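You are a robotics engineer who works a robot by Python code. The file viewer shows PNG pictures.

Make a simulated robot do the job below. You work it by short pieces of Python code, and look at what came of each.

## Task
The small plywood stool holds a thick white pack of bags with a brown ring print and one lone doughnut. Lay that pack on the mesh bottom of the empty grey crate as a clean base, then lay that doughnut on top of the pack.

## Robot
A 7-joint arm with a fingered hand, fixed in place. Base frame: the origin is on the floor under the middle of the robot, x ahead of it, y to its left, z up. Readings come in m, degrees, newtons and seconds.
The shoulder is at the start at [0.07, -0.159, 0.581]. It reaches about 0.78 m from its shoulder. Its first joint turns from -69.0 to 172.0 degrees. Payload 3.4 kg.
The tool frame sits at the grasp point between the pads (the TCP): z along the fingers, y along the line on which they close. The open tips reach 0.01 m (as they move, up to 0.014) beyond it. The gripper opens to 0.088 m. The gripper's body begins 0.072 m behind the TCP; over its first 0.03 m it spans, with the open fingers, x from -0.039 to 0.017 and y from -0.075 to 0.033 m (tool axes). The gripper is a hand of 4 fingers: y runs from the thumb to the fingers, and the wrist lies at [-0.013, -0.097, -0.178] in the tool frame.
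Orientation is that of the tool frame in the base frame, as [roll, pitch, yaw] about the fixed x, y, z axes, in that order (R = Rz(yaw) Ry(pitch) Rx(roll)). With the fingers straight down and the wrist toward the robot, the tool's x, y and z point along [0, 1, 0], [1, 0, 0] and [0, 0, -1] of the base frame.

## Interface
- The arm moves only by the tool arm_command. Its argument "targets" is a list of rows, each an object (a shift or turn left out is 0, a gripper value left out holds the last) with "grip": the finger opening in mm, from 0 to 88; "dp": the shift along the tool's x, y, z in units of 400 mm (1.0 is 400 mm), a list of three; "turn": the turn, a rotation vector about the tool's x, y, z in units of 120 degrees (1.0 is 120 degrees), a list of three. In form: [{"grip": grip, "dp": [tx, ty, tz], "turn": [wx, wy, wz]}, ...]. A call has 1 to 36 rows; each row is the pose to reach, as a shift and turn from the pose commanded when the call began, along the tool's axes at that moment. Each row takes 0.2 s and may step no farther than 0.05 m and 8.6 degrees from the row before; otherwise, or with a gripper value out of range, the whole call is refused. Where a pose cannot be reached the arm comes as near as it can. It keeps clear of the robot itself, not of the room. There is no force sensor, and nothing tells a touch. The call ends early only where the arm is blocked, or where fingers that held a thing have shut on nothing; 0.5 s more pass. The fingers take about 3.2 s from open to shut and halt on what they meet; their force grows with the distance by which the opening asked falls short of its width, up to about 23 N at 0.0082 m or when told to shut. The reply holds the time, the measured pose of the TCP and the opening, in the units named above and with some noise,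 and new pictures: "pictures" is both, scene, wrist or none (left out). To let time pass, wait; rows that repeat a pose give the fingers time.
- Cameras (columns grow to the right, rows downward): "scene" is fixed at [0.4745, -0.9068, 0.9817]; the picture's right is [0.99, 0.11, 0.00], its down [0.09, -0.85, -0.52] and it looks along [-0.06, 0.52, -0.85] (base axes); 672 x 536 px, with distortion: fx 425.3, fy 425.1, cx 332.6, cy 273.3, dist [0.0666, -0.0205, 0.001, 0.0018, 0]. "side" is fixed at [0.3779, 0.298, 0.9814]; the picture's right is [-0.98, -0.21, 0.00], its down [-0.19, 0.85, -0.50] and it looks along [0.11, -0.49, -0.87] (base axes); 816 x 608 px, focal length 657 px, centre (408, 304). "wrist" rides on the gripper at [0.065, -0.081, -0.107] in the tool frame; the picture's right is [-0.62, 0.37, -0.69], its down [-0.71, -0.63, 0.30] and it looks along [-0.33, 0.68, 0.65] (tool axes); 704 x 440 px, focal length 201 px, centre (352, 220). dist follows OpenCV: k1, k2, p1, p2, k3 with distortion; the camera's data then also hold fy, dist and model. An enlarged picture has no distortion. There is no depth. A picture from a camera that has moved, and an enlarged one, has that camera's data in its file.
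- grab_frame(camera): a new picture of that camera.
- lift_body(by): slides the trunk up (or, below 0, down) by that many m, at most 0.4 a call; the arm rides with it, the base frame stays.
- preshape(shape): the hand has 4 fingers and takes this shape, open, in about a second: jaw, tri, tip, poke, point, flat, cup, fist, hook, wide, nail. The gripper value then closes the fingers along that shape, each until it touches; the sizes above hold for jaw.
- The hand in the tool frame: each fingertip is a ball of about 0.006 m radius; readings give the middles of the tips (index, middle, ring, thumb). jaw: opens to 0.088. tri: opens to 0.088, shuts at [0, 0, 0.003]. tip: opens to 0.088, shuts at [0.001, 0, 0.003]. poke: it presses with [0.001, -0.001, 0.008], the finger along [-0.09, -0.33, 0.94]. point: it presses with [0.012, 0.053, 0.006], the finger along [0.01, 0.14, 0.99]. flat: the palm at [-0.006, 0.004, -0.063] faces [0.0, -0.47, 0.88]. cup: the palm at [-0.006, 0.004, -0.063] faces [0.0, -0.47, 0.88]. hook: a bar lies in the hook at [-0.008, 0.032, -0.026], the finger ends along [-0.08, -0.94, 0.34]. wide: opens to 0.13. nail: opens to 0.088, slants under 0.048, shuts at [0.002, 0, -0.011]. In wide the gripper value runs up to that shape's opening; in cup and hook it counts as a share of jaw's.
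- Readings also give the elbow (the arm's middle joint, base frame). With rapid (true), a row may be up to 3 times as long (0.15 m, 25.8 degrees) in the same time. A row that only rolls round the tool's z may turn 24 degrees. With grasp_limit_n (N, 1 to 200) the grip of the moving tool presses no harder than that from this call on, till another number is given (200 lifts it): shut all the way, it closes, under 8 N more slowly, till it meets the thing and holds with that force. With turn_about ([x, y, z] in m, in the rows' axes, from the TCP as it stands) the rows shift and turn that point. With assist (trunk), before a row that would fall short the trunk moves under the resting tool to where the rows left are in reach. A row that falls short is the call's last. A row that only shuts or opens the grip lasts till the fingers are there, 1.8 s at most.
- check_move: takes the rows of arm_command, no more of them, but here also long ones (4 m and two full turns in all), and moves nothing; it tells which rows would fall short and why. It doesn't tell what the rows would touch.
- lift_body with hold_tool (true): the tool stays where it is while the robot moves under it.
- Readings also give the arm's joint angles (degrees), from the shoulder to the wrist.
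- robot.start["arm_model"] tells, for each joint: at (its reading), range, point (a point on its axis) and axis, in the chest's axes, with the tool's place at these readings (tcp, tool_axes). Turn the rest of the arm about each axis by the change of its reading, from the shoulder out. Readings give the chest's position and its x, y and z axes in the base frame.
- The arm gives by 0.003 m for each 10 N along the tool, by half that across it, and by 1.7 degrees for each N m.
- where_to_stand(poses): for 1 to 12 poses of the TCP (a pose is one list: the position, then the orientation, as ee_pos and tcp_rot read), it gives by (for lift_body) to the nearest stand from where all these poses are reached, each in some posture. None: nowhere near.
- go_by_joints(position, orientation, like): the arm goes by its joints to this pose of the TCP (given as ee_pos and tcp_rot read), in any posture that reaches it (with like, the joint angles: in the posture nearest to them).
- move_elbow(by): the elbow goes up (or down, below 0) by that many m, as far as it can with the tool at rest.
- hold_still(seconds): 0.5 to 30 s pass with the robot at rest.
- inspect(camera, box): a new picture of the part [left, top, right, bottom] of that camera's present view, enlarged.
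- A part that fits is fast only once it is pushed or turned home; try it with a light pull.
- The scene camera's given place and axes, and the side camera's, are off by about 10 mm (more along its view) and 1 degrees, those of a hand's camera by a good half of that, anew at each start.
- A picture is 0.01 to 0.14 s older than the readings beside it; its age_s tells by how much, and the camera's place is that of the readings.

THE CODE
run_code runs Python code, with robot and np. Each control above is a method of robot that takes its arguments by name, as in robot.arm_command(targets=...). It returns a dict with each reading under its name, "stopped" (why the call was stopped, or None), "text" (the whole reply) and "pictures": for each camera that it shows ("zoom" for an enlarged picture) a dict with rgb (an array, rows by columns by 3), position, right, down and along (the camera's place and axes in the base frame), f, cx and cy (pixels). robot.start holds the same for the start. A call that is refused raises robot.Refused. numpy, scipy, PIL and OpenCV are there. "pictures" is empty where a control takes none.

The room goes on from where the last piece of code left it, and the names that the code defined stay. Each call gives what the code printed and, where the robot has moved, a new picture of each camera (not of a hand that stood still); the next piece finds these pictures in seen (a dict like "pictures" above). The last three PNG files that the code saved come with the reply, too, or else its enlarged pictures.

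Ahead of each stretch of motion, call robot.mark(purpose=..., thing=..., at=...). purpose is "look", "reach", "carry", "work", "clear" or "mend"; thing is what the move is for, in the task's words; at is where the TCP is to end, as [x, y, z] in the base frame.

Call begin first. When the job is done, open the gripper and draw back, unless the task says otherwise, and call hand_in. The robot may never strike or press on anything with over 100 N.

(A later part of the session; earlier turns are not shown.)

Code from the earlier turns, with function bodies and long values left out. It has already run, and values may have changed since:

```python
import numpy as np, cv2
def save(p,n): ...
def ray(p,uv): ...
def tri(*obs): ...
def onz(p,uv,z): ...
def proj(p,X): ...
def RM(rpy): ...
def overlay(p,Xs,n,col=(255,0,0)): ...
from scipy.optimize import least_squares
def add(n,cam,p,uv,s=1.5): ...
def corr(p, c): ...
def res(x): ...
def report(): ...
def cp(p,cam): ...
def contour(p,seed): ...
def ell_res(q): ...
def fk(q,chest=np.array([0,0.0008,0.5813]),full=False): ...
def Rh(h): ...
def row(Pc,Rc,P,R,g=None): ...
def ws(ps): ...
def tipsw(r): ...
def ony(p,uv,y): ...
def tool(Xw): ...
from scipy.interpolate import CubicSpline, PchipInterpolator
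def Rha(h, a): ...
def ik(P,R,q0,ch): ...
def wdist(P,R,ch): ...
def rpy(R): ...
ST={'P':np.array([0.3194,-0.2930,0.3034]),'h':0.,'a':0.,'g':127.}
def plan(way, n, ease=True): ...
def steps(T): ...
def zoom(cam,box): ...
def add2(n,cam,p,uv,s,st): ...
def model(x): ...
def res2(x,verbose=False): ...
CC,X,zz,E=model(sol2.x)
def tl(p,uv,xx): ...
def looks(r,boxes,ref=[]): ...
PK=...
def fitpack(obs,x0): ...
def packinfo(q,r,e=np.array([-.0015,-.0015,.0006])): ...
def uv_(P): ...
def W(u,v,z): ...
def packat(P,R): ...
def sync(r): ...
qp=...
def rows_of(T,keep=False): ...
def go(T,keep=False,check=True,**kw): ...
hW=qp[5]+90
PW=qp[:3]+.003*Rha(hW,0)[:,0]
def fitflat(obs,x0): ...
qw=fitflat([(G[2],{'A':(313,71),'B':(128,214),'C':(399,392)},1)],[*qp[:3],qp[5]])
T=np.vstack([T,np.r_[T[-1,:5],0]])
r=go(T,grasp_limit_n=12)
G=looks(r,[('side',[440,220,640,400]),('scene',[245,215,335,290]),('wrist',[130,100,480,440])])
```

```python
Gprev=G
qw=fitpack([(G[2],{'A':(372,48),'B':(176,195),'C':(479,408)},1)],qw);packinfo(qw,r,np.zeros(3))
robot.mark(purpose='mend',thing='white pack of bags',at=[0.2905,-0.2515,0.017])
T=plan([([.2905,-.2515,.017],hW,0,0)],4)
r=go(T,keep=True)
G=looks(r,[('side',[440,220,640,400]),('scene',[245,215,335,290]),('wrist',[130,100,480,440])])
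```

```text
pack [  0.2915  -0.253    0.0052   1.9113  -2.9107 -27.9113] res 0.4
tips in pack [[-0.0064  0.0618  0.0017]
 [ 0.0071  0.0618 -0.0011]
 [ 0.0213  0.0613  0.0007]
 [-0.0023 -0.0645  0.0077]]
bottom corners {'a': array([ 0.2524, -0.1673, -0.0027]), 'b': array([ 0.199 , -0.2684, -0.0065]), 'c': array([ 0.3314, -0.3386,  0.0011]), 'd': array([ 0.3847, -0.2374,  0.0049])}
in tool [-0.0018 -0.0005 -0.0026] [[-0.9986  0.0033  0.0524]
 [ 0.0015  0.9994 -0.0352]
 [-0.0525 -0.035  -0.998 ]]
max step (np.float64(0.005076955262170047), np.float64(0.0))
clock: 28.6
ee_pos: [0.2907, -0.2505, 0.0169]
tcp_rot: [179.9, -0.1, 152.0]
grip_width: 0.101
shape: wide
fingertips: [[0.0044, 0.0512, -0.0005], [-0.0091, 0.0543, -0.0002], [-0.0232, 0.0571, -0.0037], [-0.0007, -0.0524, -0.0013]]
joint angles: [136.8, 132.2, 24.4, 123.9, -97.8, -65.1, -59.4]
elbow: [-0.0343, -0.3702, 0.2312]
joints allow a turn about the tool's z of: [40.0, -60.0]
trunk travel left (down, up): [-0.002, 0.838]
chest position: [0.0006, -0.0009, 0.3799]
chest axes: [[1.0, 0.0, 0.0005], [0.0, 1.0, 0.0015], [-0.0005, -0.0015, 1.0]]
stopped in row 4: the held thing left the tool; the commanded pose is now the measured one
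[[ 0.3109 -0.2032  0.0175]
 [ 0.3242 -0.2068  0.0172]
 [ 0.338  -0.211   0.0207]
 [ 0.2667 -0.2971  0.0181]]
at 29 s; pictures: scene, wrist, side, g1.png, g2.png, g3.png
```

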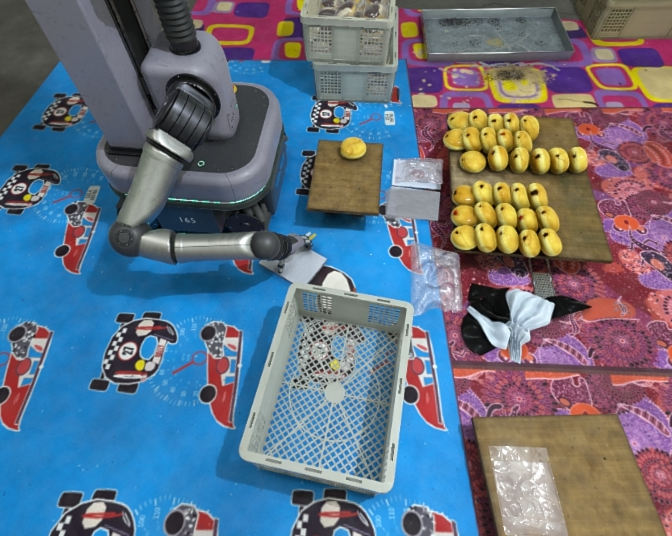

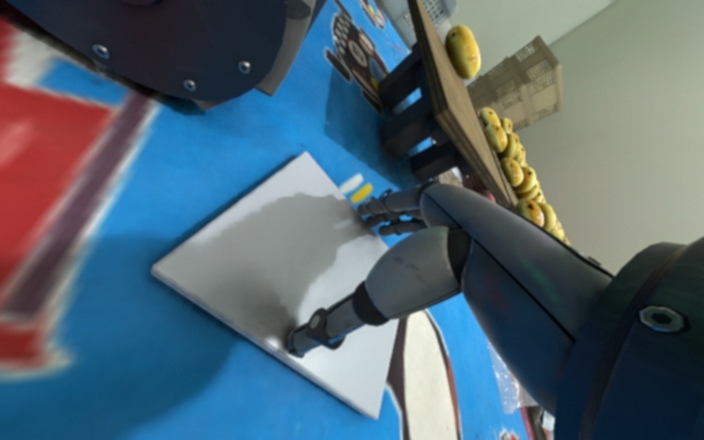

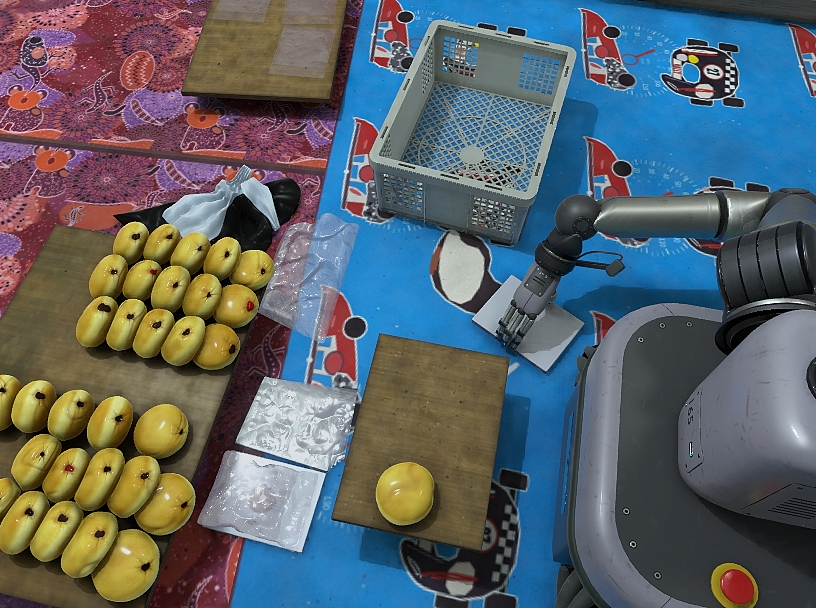

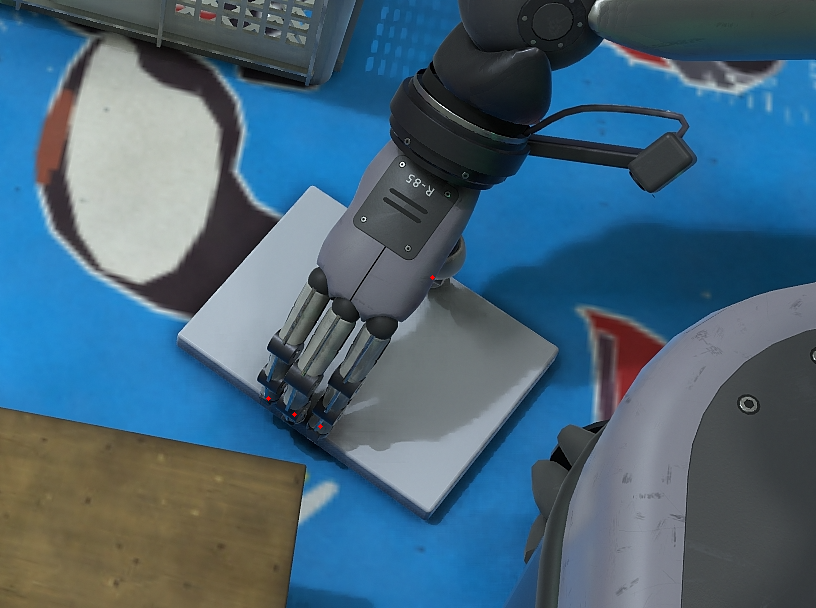

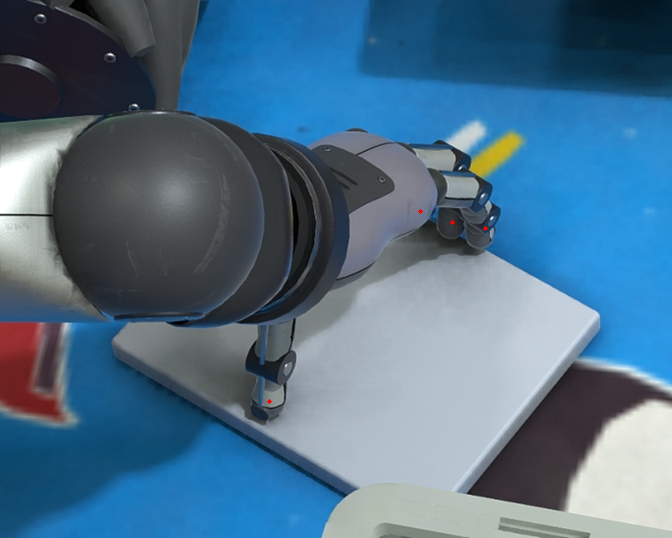

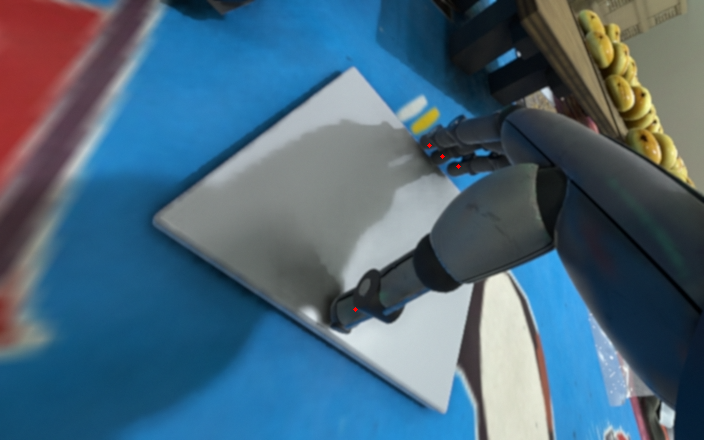

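```python
qw=fitflat([(G[2],{'A':(353,67),'B':(152,217),'C':(447,412)},1)],[*qp[:3],qp[5]]);packinfo(qw,r,np.zeros(3))
qs=fitpack([(G[0],{'A':(429,514),'B':(560,347),'C':(313,185),'D':(177,335)},1),(G[1],{'B':(112,336),'D':(601,315)},1)],qp)
k1=cp(zoom('side',[360,140,550,260]),'side');save(k1,'k1.png')
k2=cp(zoom('scene',[225,420,405,505]),'scene');save(k2,'k2.png')
print(ST)
```

```text
pack [  0.2901  -0.2569   0.0053 -27.7069] res 1.8
tips in pack [[-0.0066  0.0572  0.0122]
 [ 0.0069  0.0602  0.0118]
 [ 0.021   0.0629  0.0153]
 [-0.0021 -0.0465  0.0128]]
bottom corners {'a': array([ 0.2503, -0.1714, -0.0007]), 'b': array([ 0.1971, -0.2727, -0.0007]), 'c': array([ 0.3299, -0.3424, -0.0007]), 'd': array([ 0.3831, -0.2411, -0.0007])}
in tool [-0.0025 -0.0059  0.0115] [[-1.      0.0051  0.0017]
 [ 0.0051  1.      0.0017]
 [-0.0017  0.0018 -1.    ]]
pack [  0.2934  -0.2564   0.0069  -1.1567   0.3872 -28.1375] res 1.4
{'P': array([ 0.2907, -0.2505,  0.0169]), 'h': 62.0, 'a': -0.09999999999999432, 'g': np.float64(0.0), 'R': array([[-0.8829,  0.4695, -0.0007],
       [ 0.4695,  0.8829,  0.0024],
       [ 0.0017,  0.0017, -1.    ]])}
at 29 s; pictures: k1.png, k2.png
```

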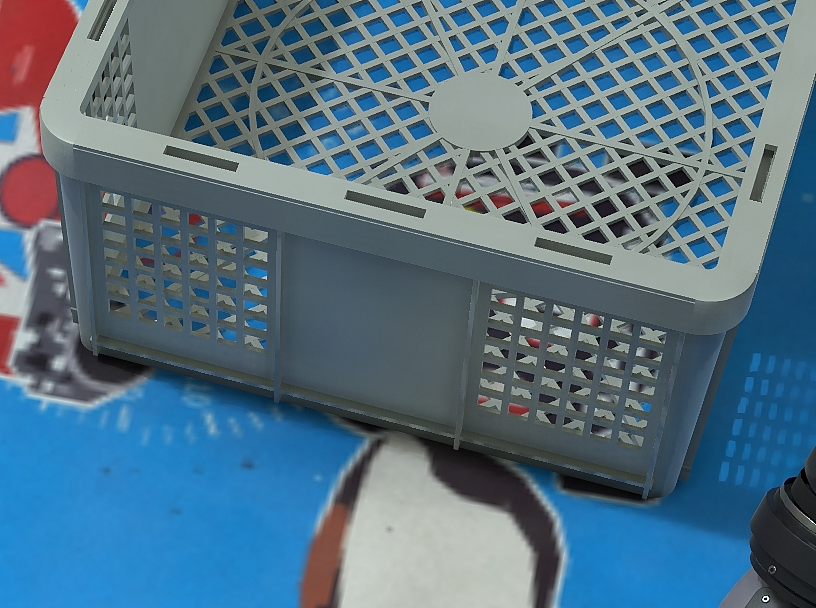

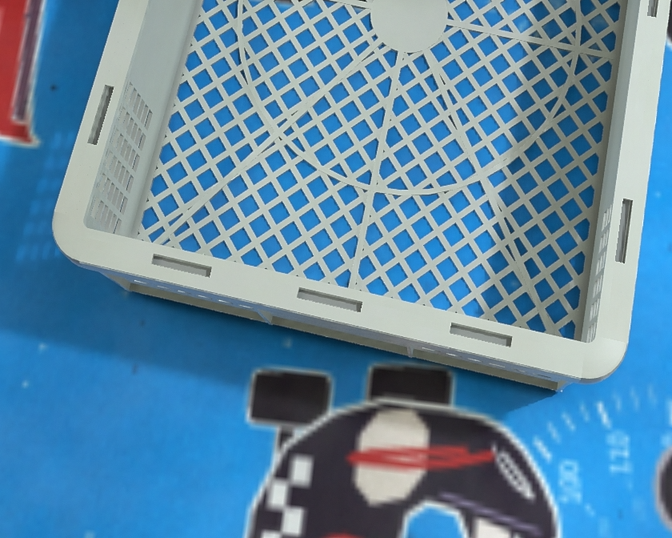

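```python
for uv in((96,356),(277,403),(457,449),(644,499)): print(uv_(onz(k1,uv,.001)))
for uv in((75,145),(695,300)): print('rim',uv_(onz(k1,uv,.145)))
PW=np.array([.2895,-.2535,.002])
robot.mark(purpose='mend',thing='white pack of bags',at=list(map(float,PW)))
T=np.array([[.2905,-.251,.018,62.1,0,130],[.290,-.252,.017,62.1,0,130],[.2897,-.253,.016,62.1,0,130],[.2895,-.2535,.015,62.1,0,130],[.2895,-.2535,.012,62.1,0,130],[.2895,-.2535,.007,62.1,0,130],[*PW,62.1,0,130],[*PW,62.1,0,115]])
r=go(T,grasp_limit_n=8)
print(np.array(tipsw(r)))
T2=plan([([.37,-.252,.002],70,0,115),(W(.35,-.022,.002),83.9,0,115)],16)
print(robot.check_move(targets=rows_of(T2,True))['text'])
```

```text
[0.1837 0.1228 0.001 ]
[0.1836 0.0404 0.001 ]
[ 0.1831 -0.0399  0.001 ]
[ 0.1837 -0.1218  0.001 ]
rim [0.1931 0.1232 0.145 ]
rim [ 0.1934 -0.1237  0.145 ]
max step (np.float64(0.005), np.float64(0.14142135623730648))
clock: 33.1
ee_pos: [0.2887, -0.2555, 0.0036]
tcp_rot: [179.9, -0.1, 152.0]
grip_width: 0.1146
shape: wide
fingertips: [[0.0051, 0.0614, -0.0063], [-0.009, 0.0621, -0.0044], [-0.0233, 0.0627, -0.007], [-0.0008, -0.0649, -0.007]]
joint angles: [136.8, 132.3, 22.6, 121.6, -97.8, -63.3, -61.7]
elbow: [-0.0338, -0.3697, 0.2314]
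joints allow a turn about the tool's z of: [40.0, -60.0]
trunk travel left (down, up): [-0.002, 0.838]
chest position: [0.0006, -0.0008, 0.38]
chest axes: [[1.0, 0.0, 0.0006], [0.0, 1.0, 0.0014], [-0.0006, -0.0014, 1.0]]
[[ 0.313  -0.1989  0.01  ]
 [ 0.3258 -0.2049  0.0081]
 [ 0.3387 -0.2111  0.0107]
 [ 0.2589 -0.3132  0.0105]]
every row is in reach
fingertips at the last pose, as now bent (base frame): [[0.461, -0.195, 0.008], [0.475, -0.197, 0.006], [0.489, -0.197, 0.009], [0.453, -0.321, 0.009]]
at 33 s; pictures: scene, wrist, side
```

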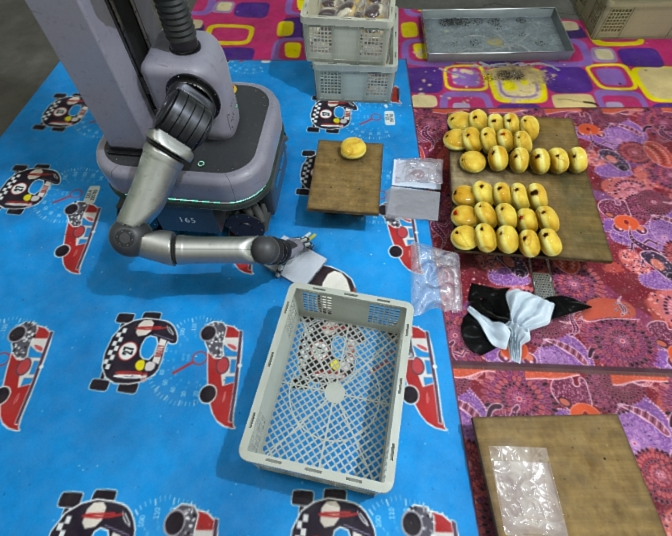

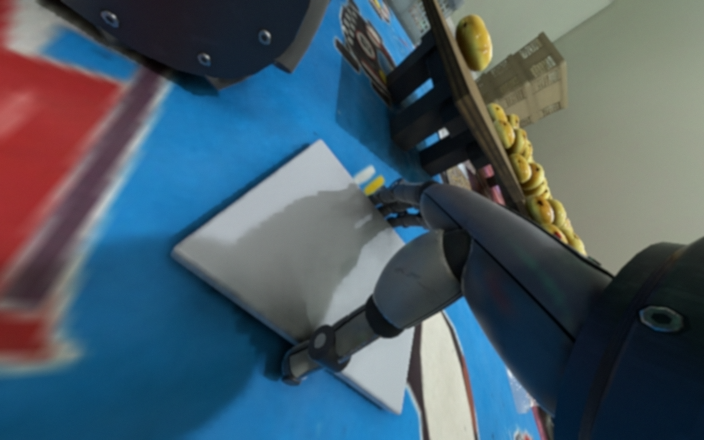

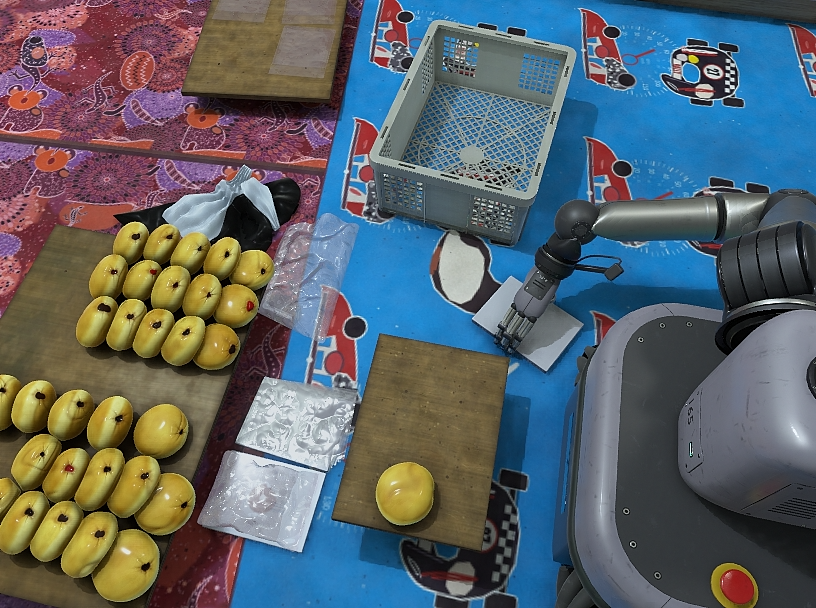

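```python
robot.mark(purpose='mend',thing='white pack of bags',at=list(map(float,W(.35,-.022,.001))))
T2=plan([([.37,-.252,.001],70,0,115),(W(.35,-.022,.001),83.9,0,115)],16);T2[:,2]=.001
r=go(T2,keep=True)
G=looks(r,[('side',[330,170,560,370]),('scene',[285,205,405,305]),('wrist',[130,100,480,440])])
```

```text
max step (np.float64(0.014552624761470834), np.float64(1.9676322252412604))
clock: 37.6
ee_pos: [0.4601, -0.2561, 0.0027]
tcp_rot: [179.8, -0.2, 173.8]
grip_width: 0.1145
shape: wide
fingertips: [[0.0054, 0.0634, -0.0057], [-0.009, 0.0621, -0.0044], [-0.0225, 0.0627, -0.0068], [0.0018, -0.0635, -0.0071]]
joint angles: [94.3, 56.6, 42.0, 77.7, -23.7, -46.2, -105.9]
elbow: [0.2383, -0.3828, 0.3721]
joints allow a turn about the tool's z of: [360.0, -110.0]
trunk travel left (down, up): [-0.002, 0.838]
chest position: [0.0009, -0.0008, 0.3801]
chest axes: [[1.0, 0.0, -0.0001], [0.0, 1.0, 0.0013], [0.0001, -0.0013, 1.0]]
[[ 0.4616 -0.1925  0.0086]
 [ 0.4758 -0.1954  0.0073]
 [ 0.4893 -0.1962  0.0096]
 [ 0.4515 -0.3191  0.0096]]
at 38 s; pictures: scene, wrist, side, g1.png, g2.png, g3.png
```

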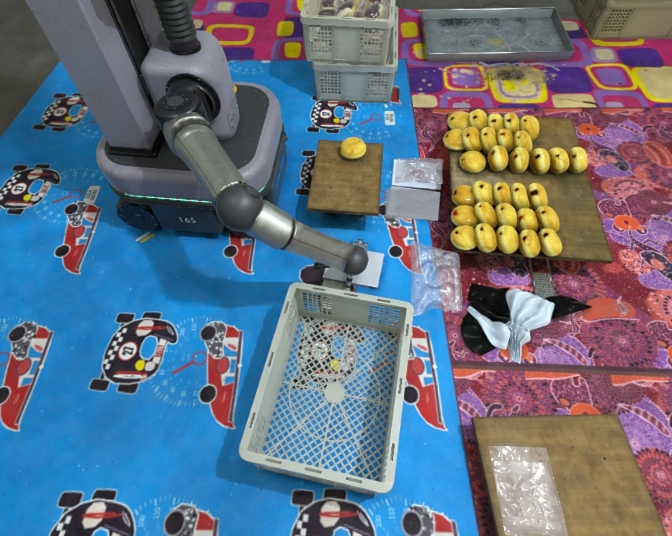

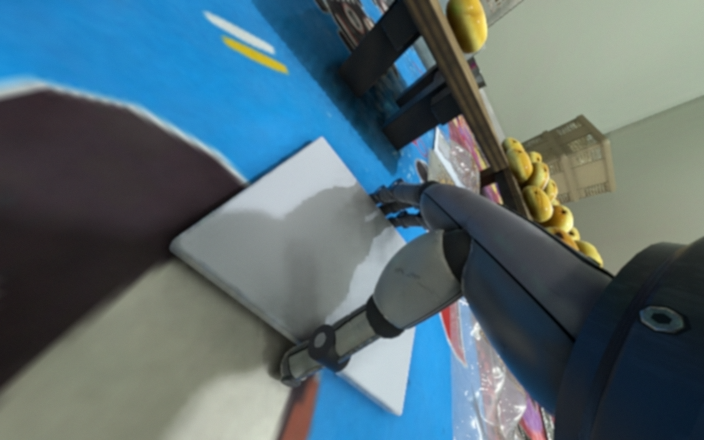

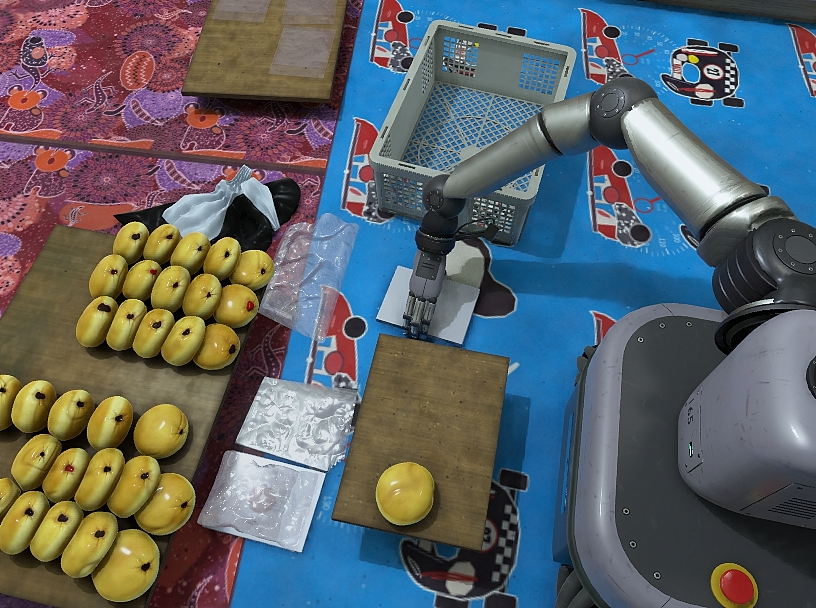

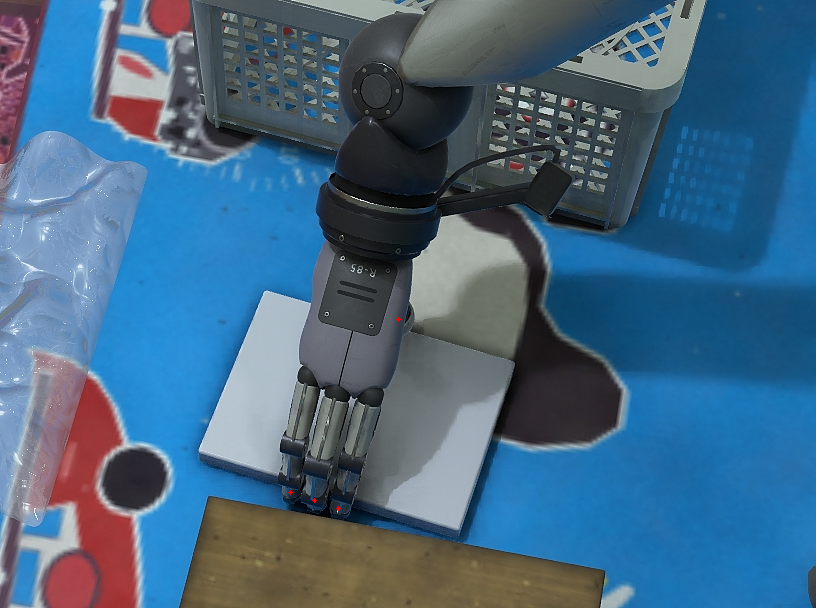

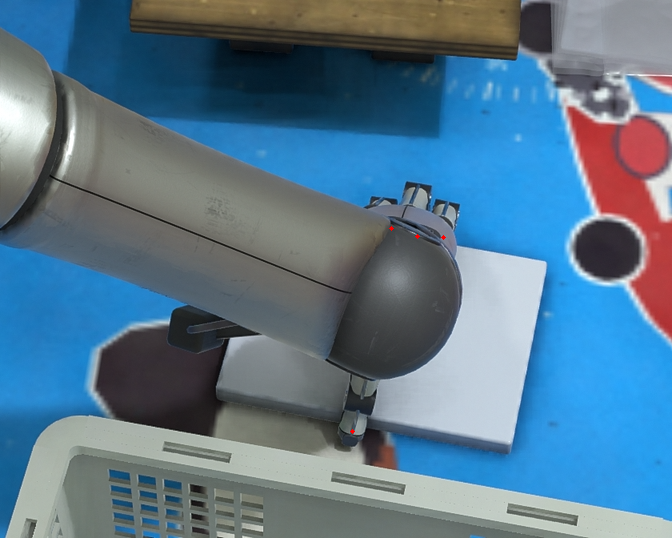

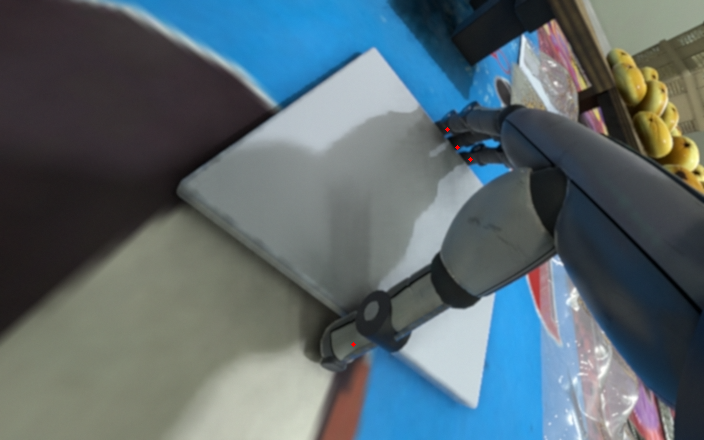

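```python
qs=fitflat([(G[0],{'A':(460,529),'B':(515,362),'C':(265,291),'D':(198,451)},1),(G[1],{'B':(216,398),'C':(512,441),'D':(547,260)},1)],[.46,-.256,.006,-6]);print(uv_(qs[:3]))
qw=fitflat([(G[2],{'A':(374,46),'B':(177,185),'C':(478,408)},1)],[.46,-.256,.006,-6]);print(uv_(qw[:3]));packinfo(qw,r,np.zeros(3))
def tipg(g): return np.array([0,np.interp(g,[0,42,70,115,130],[.006,.027,.0414,.0627,.0702]),np.interp(g,[42,70,88,100,115,130],[.0027,.003,.0025,0,-.005,-.011])])
HC=83.95
def fpose(u,v,z,a,g,tip=None):
    tip=tipg(g) if tip is None else tip
    return np.r_[W(u,v,z)-Rha(HC,a)@tip,HC,a,g]
n=22;t=np.arange(1,n+1)
uu=PchipInterpolator([0,3,6,19,22],[.4127,.415,.412,.325,.311])(t)
zz_=PchipInterpolator([0,3,17,22],[.006,.008,.008,.006])(t)
aa=PchipInterpolator([0,3,8,14,22],[0,5,16,21,21])(t)
gg=np.interp(t,[0,1,3,18,22],[115,120,120,45,45])
T=np.array([fpose(u,-.022,z,a,g) for u,z,a,g in zip(uu,zz_,aa,gg)])
print(min(uv_(k[:3]+Rha(k[3],k[4])@np.array([.065,-.081,-.107]))[0] for k in T))
robot.mark(purpose='mend',thing='white pack of bags',at=list(map(float,T[-1,:3])))
r=go(T,grasp_limit_n=200)
G=looks(r,[('side',[350,160,550,340]),('scene',[285,205,405,305]),('wrist',[130,100,480,440])])
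print([uv_(t) for t in tipsw(r)])
```

```text
pack [ 0.4627 -0.2563  0.0057 -6.1092] res 4.9
[ 0.3513 -0.019   0.0057]
pack [ 0.4601 -0.2558  0.0035 -6.4901] res 1.7
[ 0.3515 -0.0216  0.0035]
tips in pack [[-0.0057  0.0631  0.0052]
 [ 0.0087  0.0619  0.0038]
 [ 0.0222  0.0625  0.0062]
 [-0.0014 -0.0638  0.0061]]
bottom corners {'a': array([ 0.3921, -0.1905, -0.0025]), 'b': array([ 0.3791, -0.3042, -0.0025]), 'c': array([ 0.5282, -0.3211, -0.0025]), 'd': array([ 0.5411, -0.2075, -0.0025])}
in tool [ 0.      0.0003 -0.0008] [[-1.     -0.0051  0.0035]
 [-0.0051  1.      0.0035]
 [-0.0035  0.0035 -1.    ]]
0.24805197291422082
max step (np.float64(0.006139156175602554), np.float64(2.511874409182985))
clock: 42.6
ee_pos: [0.4529, -0.3208, 0.0197]
tcp_rot: [-159.3, -0.2, 174.1]
grip_width: 0.0457
shape: wide
fingertips: [[0.0055, 0.0311, 0.0046], [-0.0095, 0.0282, 0.0036], [-0.023, 0.0285, 0.0], [0.0009, -0.0288, 0.0027]]
joint angles: [111.7, 51.3, 22.4, 83.6, -39.5, -41.5, -89.1]
elbow: [0.2512, -0.3707, 0.4218]
joints allow a turn about the tool's z of: [360.0, -120.0]
trunk travel left (down, up): [-0.002, 0.838]
chest position: [0.0008, -0.0008, 0.3802]
chest axes: [[1.0, 0.0, -0.0001], [0.0, 1.0, 0.0013], [0.0001, -0.0013, 1.0]]
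[[ 0.4502 -0.2929  0.0044]
 [ 0.4649 -0.2968  0.0063]
 [ 0.4785 -0.2966  0.0095]
 [ 0.4492 -0.3485  0.0274]]
[array([ 0.3135, -0.0275,  0.0044]), array([ 0.3112, -0.0125,  0.0063]), array([0.3128, 0.001 , 0.0095]), array([ 0.2582, -0.0227,  0.0274])]
at 43 s; pictures: scene, wrist, side, g1.png, g2.png, g3.png
```

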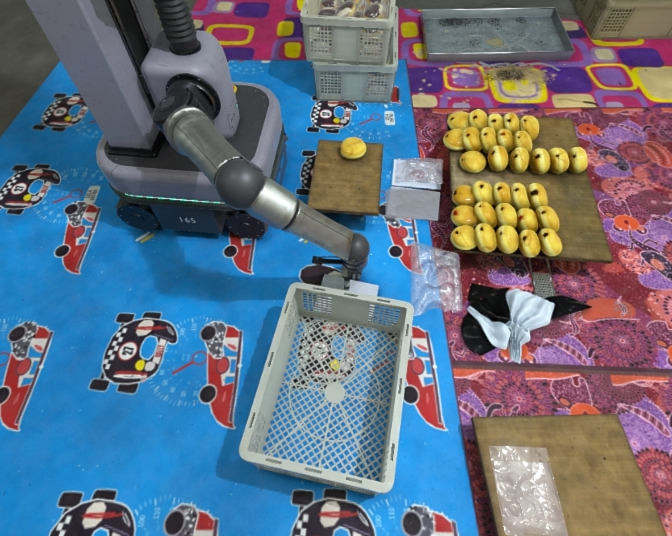

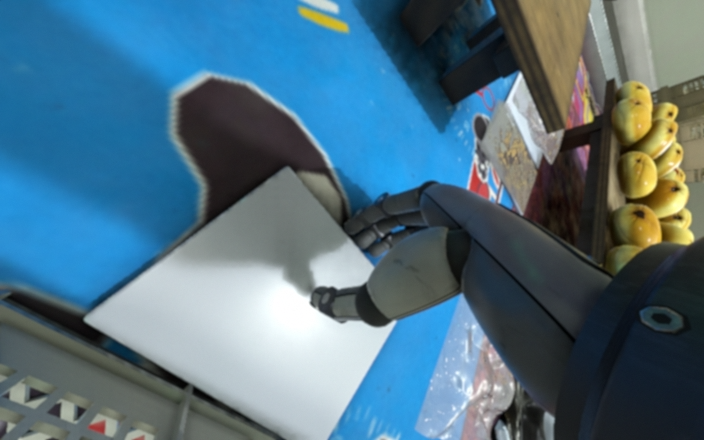

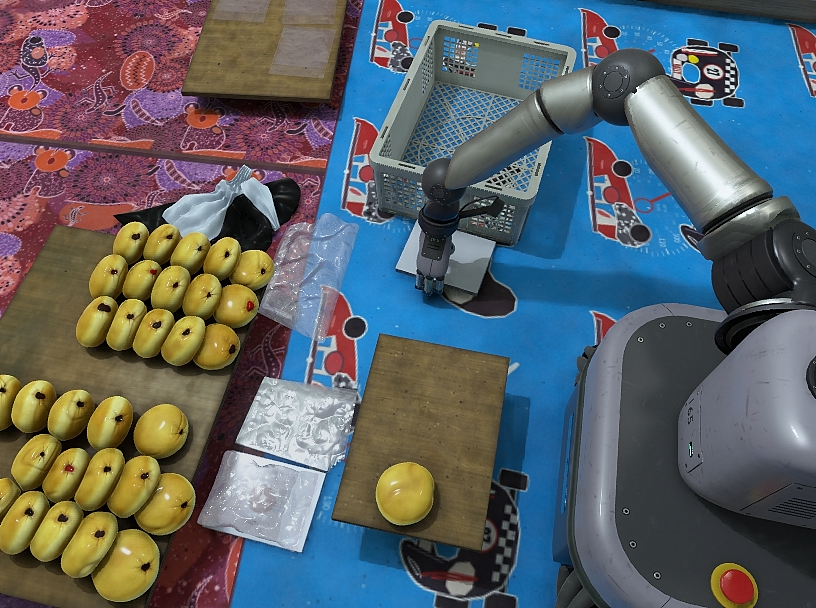

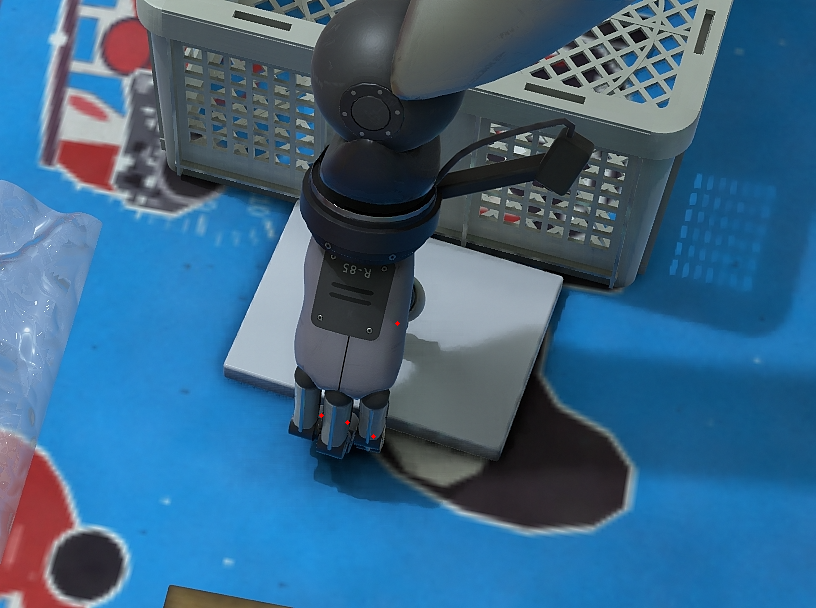

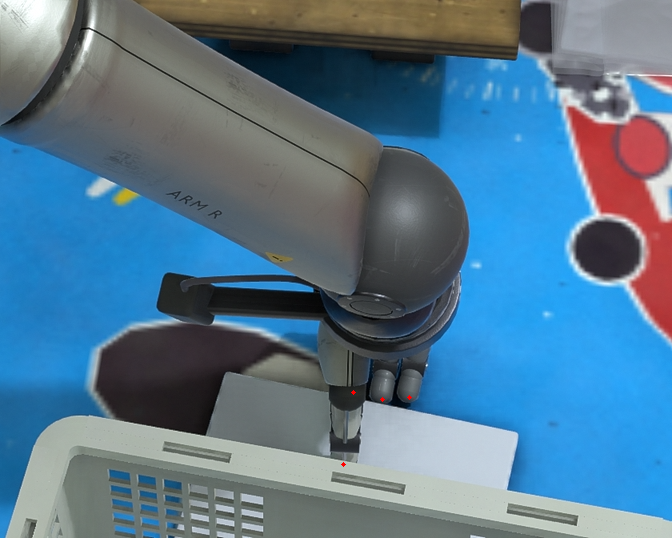

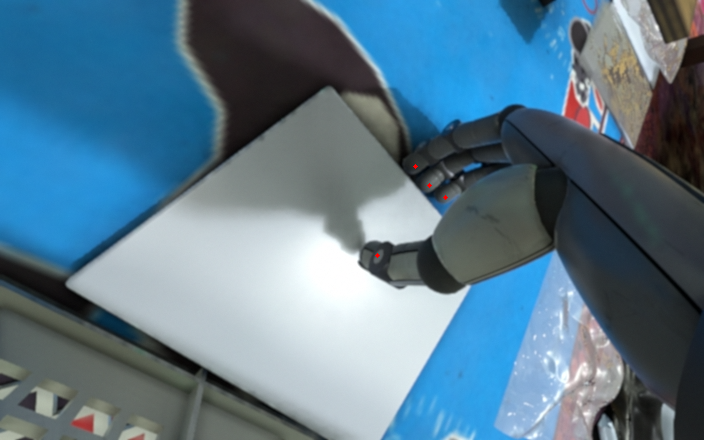

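```python
qs=fitflat([(G[0],{'A':(501,452),'B':(564,276),'D':(223,367)},1),(G[1],{'A':(226,372),'D':(518,432)},1)],[.45,-.356,.006,-6]);print(uv_(qs[:3]))
print([uv_(onz(G[2],u,.011)) for u in((330,86),(65,284))])
def cratepic(): return zoom('scene',[235,420,400,500])
cr0=cratepic()
def crateshift():
    p=cratepic();out=[]
    for n in('m1','m3'):
        u=proj(cp(cr0,'scene'),X[n]).round().astype(int)
        a=cv2.cvtColor(cr0['rgb'],cv2.COLOR_RGB2GRAY)[u[1]-16:u[1]+16,u[0]-45:u[0]+45]
        b=cv2.cvtColor(p['rgb'],cv2.COLOR_RGB2GRAY)[u[1]-36:u[1]+96,u[0]-95:u[0]+95]
        m=cv2.matchTemplate(b,a,cv2.TM_CCOEFF_NORMED);_,s,_,l=cv2.minMaxLoc(m)
        d=np.array([l[0]-50,l[1]-20]);out.append((uv_(onz(cp(p,'scene'),u+d,.145))-uv_(onz(cp(p,'scene'),u,.145)))[:2])
    print('crate shift (u,v)',out);return np.mean(out,0)
T=np.array([fpose(u,-.022,.0062,21,45) for u in(.307,.303,.299,.2965)])
robot.mark(purpose='mend',thing='white pack of bags',at=list(map(float,T[-1,:3])))
r=go(T,keep=True)
G=looks(r,[('side',[350,160,550,340]),('scene',[285,205,405,305]),('wrist',[40,100,480,440])])
print([uv_(t) for t in tipsw(r)]);crateshift()
```

```text
pack [ 0.4512 -0.3595  0.0064 -7.9958] res 1.3
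[ 0.2475 -0.0195  0.0064]
[array([ 0.3047, -0.0941,  0.011 ]), array([ 0.1899, -0.0984,  0.011 ])]
max step (np.float64(0.0040049968789001265), np.float64(0.0))
clock: 44.1
ee_pos: [0.4515, -0.3352, 0.0199]
tcp_rot: [-159.4, 0.0, 173.9]
grip_width: 0.0457
shape: wide
fingertips: [[0.0048, 0.0292, 0.0029], [-0.0088, 0.0292, 0.0026], [-0.023, 0.0285, 0.0], [0.0009, -0.0288, 0.0027]]
joint angles: [111.3, 52.8, 22.7, 81.8, -39.1, -42.7, -91.4]
elbow: [0.244, -0.3755, 0.4185]
joints allow a turn about the tool's z of: [360.0, -120.0]
trunk travel left (down, up): [-0.002, 0.838]
chest position: [0.0009, -0.0008, 0.3801]
chest axes: [[1.0, 0.0001, -0.0002], [-0.0001, 1.0, 0.0014], [0.0002, -0.0014, 1.0]]
[[ 0.4495 -0.3085  0.0069]
 [ 0.4631 -0.3099  0.0072]
 [ 0.4772 -0.3111  0.0099]
 [ 0.4476 -0.3629  0.0275]]
[array([ 0.2979, -0.0266,  0.0069]), array([ 0.298 , -0.013 ,  0.0072]), array([0.2983, 0.0012, 0.0099]), array([ 0.2437, -0.0227,  0.0275])]
crate shift (u,v) [array([-0.0044,  0.0004]), array([-0.0046,  0.0004])]
at 44 s; pictures: scene, wrist, side, g1.png, g2.png, g3.png
```

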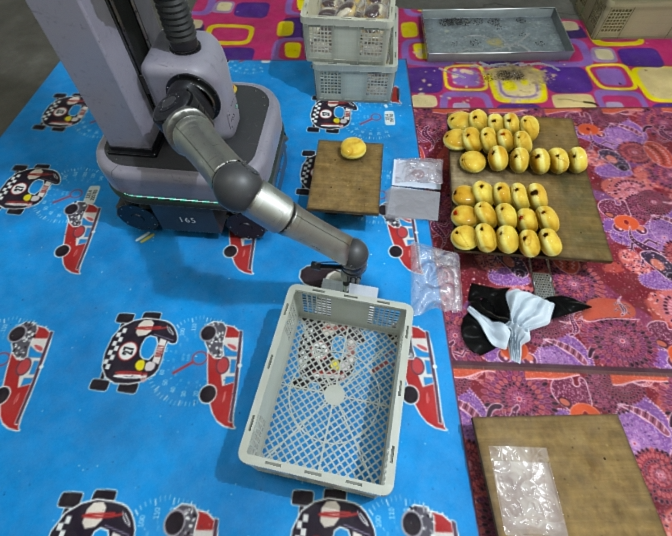

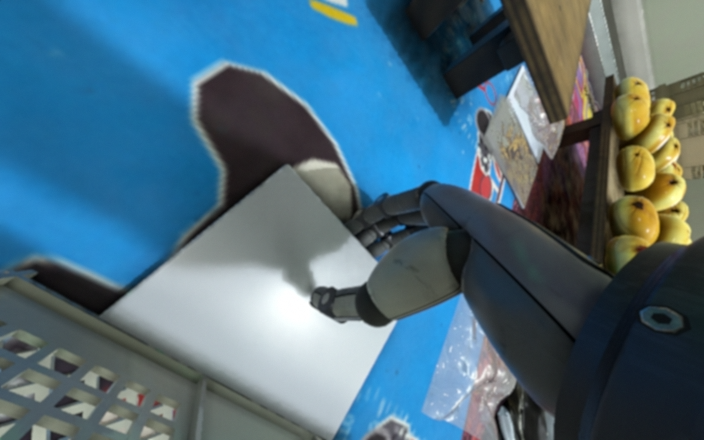

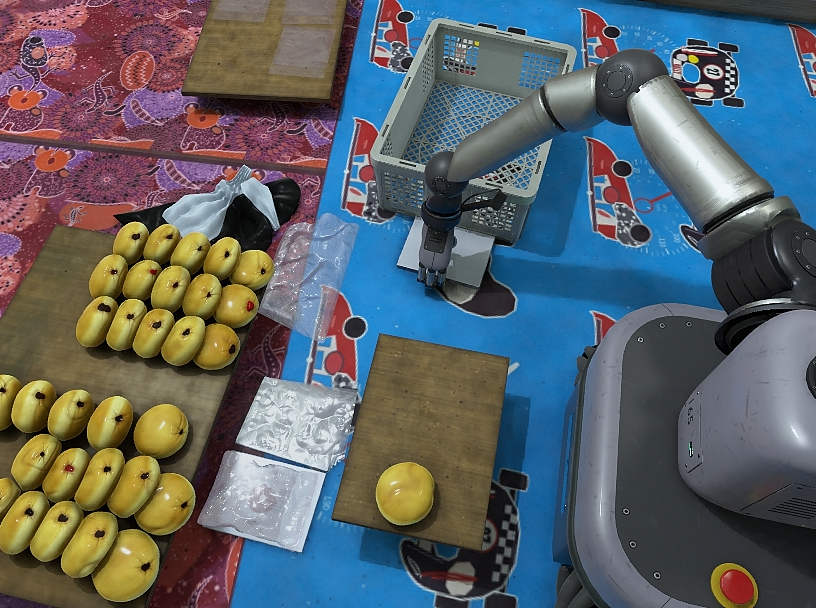

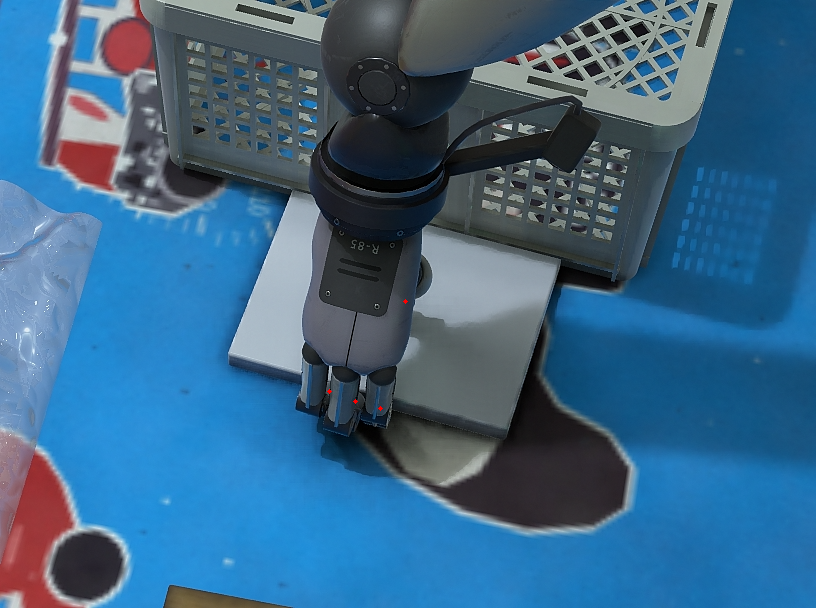

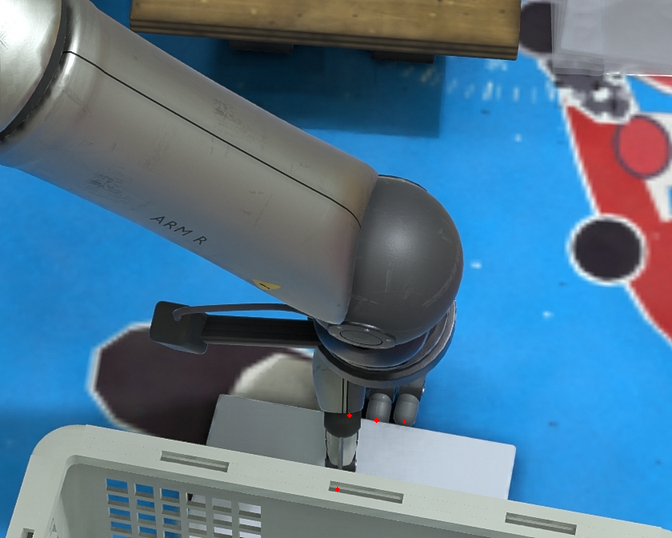

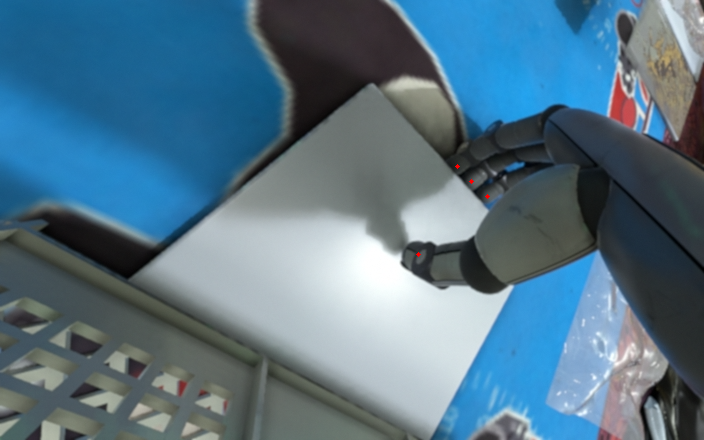

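```python
TIPF=np.array([0,.029,.0028])
Fc=uv_(ST['P']+Rha(HC,21)@TIPF);print(Fc)
UW=Fc[0]-.1195;ZF=Fc[2]-.007
def ball(al,rho,eta,uw=None):
    uw=UW if uw is None else uw
    al=np.radians(al);return uw+.0115*np.sin(al)+rho*np.cos(al)-eta*np.sin(al), ZF+rho*np.sin(al)+eta*np.cos(al)
n=18;t=np.arange(1,n+1)/n;t=.5*t+.5*(.5-.5*np.cos(np.pi*t))
T=[]
for k in t:
    al=52*k;psi=61*k;rel=np.radians(al+psi);gam=max(0,rel-7/5.5)
    eta=(.007-.0055*rel) if gam==0 else -.0045*np.sin(gam)
    u,z=ball(al,.115+.0045*np.cos(gam)-.005*k,eta)
    T.append(fpose(u,-.022,z,21+psi,45,TIPF))
T=np.array(T)
robot.mark(purpose='mend',thing='white pack of bags',at=list(map(float,T[-1,:3])))
r=go(T,keep=True)
G=looks(r,[('side',[350,140,550,320]),('scene',[285,225,405,325]),('wrist',[120,100,480,440])])
print([uv_(t) for t in tipsw(r)]);crateshift()
```

```text
[ 0.2969 -0.022   0.006 ]
max step (np.float64(0.007480468321337306), np.float64(4.342579153865138))
clock: 48.8
ee_pos: [0.4507, -0.3495, 0.115]
tcp_rot: [-98.1, -0.2, 173.9]
grip_width: 0.044
shape: wide
fingertips: [[0.0052, 0.0274, 0.0041], [-0.0086, 0.0276, 0.0024], [-0.023, 0.0285, 0.0], [0.0009, -0.0288, 0.0027]]
joint angles: [118.5, -0.2, -5.7, 93.1, -59.8, -47.7, -36.4]
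elbow: [0.3306, -0.1628, 0.4874]
joints allow a turn about the tool's z of: [30.0, -130.0]
trunk travel left (down, up): [-0.002, 0.838]
chest position: [0.0011, -0.0007, 0.3795]
chest axes: [[1.0, 0.0, -0.0008], [0.0, 1.0, 0.0009], [0.0008, -0.0009, 1.0]]
[[ 0.4454 -0.3491  0.0873]
 [ 0.4593 -0.3489  0.0873]
 [ 0.4739 -0.3479  0.0867]
 [ 0.4492 -0.3561  0.1431]]
[array([ 0.2571, -0.0264,  0.0873]), array([ 0.2588, -0.0126,  0.0873]), array([0.2613, 0.0018, 0.0867]), array([ 0.2506, -0.0219,  0.1431])]
crate shift (u,v) [array([-0.009 ,  0.0012]), array([-0.0095,  0.0009])]
at 49 s; pictures: scene, wrist, side, g1.png, g2.png, g3.png
```

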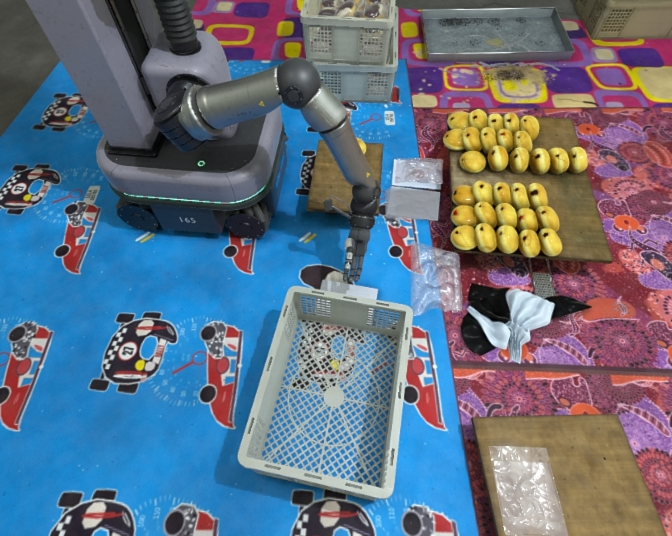

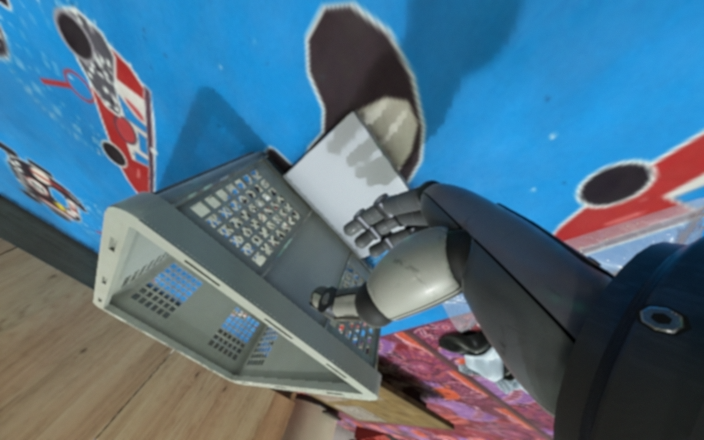

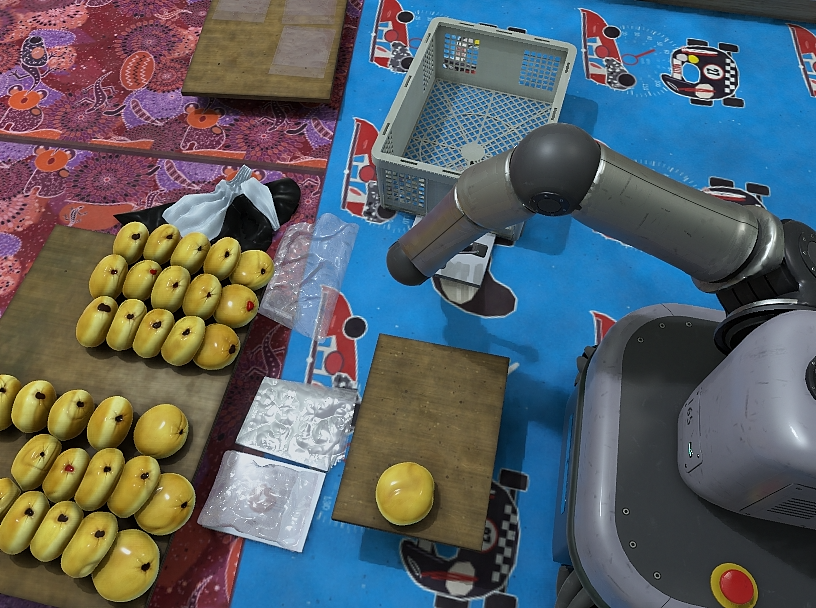

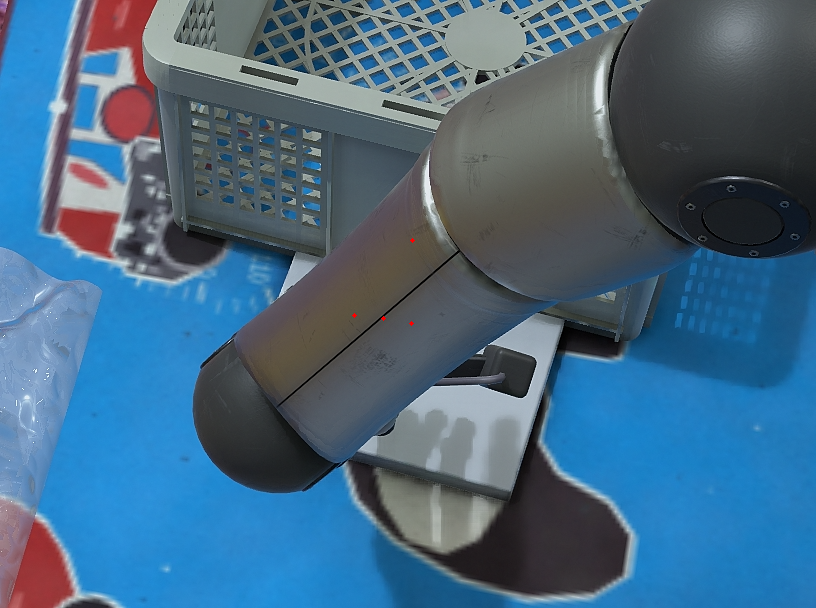

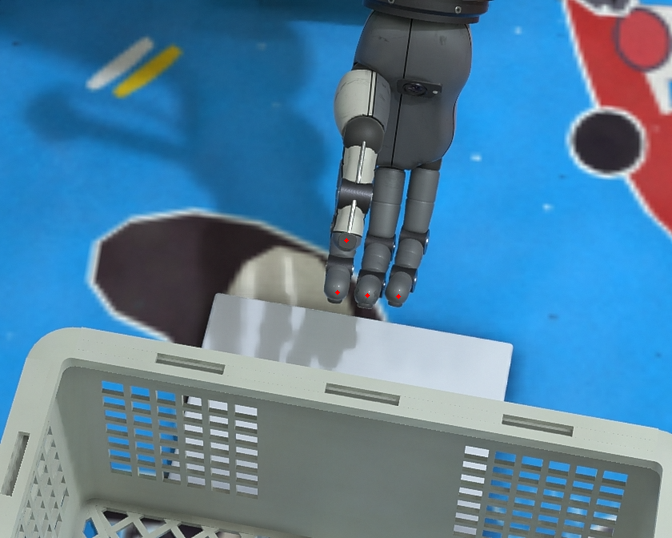

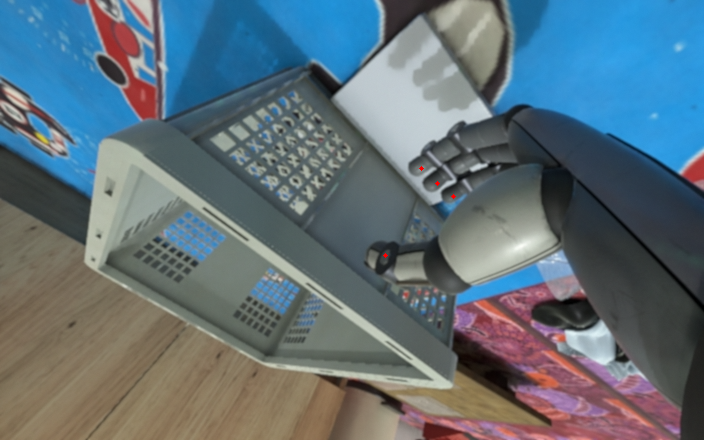

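```python
qs=fitflat([(G[0],{'A':(511,493),'B':(564,319)},1),(G[1],{'A':(216,293),'D':(514,343)},1)],[.45,-.37,.006,-6]);print(uv_(qs[:3]))
print('now',[uv_(onz(G[1],u,.012)) for u in((216,293),(514,343))],[uv_(onz(G[0],u,.012)) for u in((511,493),(564,319),(297,252))])
pp=dict(G[1]);pp['cy']=G[1]['cy']+20*G[1]['f']/425.2
print('before',[uv_(onz(pp,u,.012)) for u in((218,394),(516,445))])
k1=cp(zoom('wrist',[255,95,445,275]),'wrist');save(k1,'k1.png')
k2=cp(zoom('side',[460,215,530,300]),'side');save(k2,'k2.png')
k3=cp(zoom('scene',[315,245,395,310]),'scene');overlay(k3,tipsw(r),'k3.png')
```

```text
pack [ 0.4513 -0.3734  0.0059 -5.6675] res 1.3
[ 0.2337 -0.0179  0.0059]
now [array([ 0.2901, -0.0932,  0.012 ]), array([0.2916, 0.0573, 0.012 ])] [array([ 0.2904, -0.0937,  0.012 ]), array([ 0.1759, -0.0928,  0.012 ]), array([0.1773, 0.0568, 0.012 ])]
before [array([ 0.294 , -0.0931,  0.012 ]), array([0.2949, 0.0578, 0.012 ])]
at 49 s; pictures: k1.png, k2.png, k3.png
```

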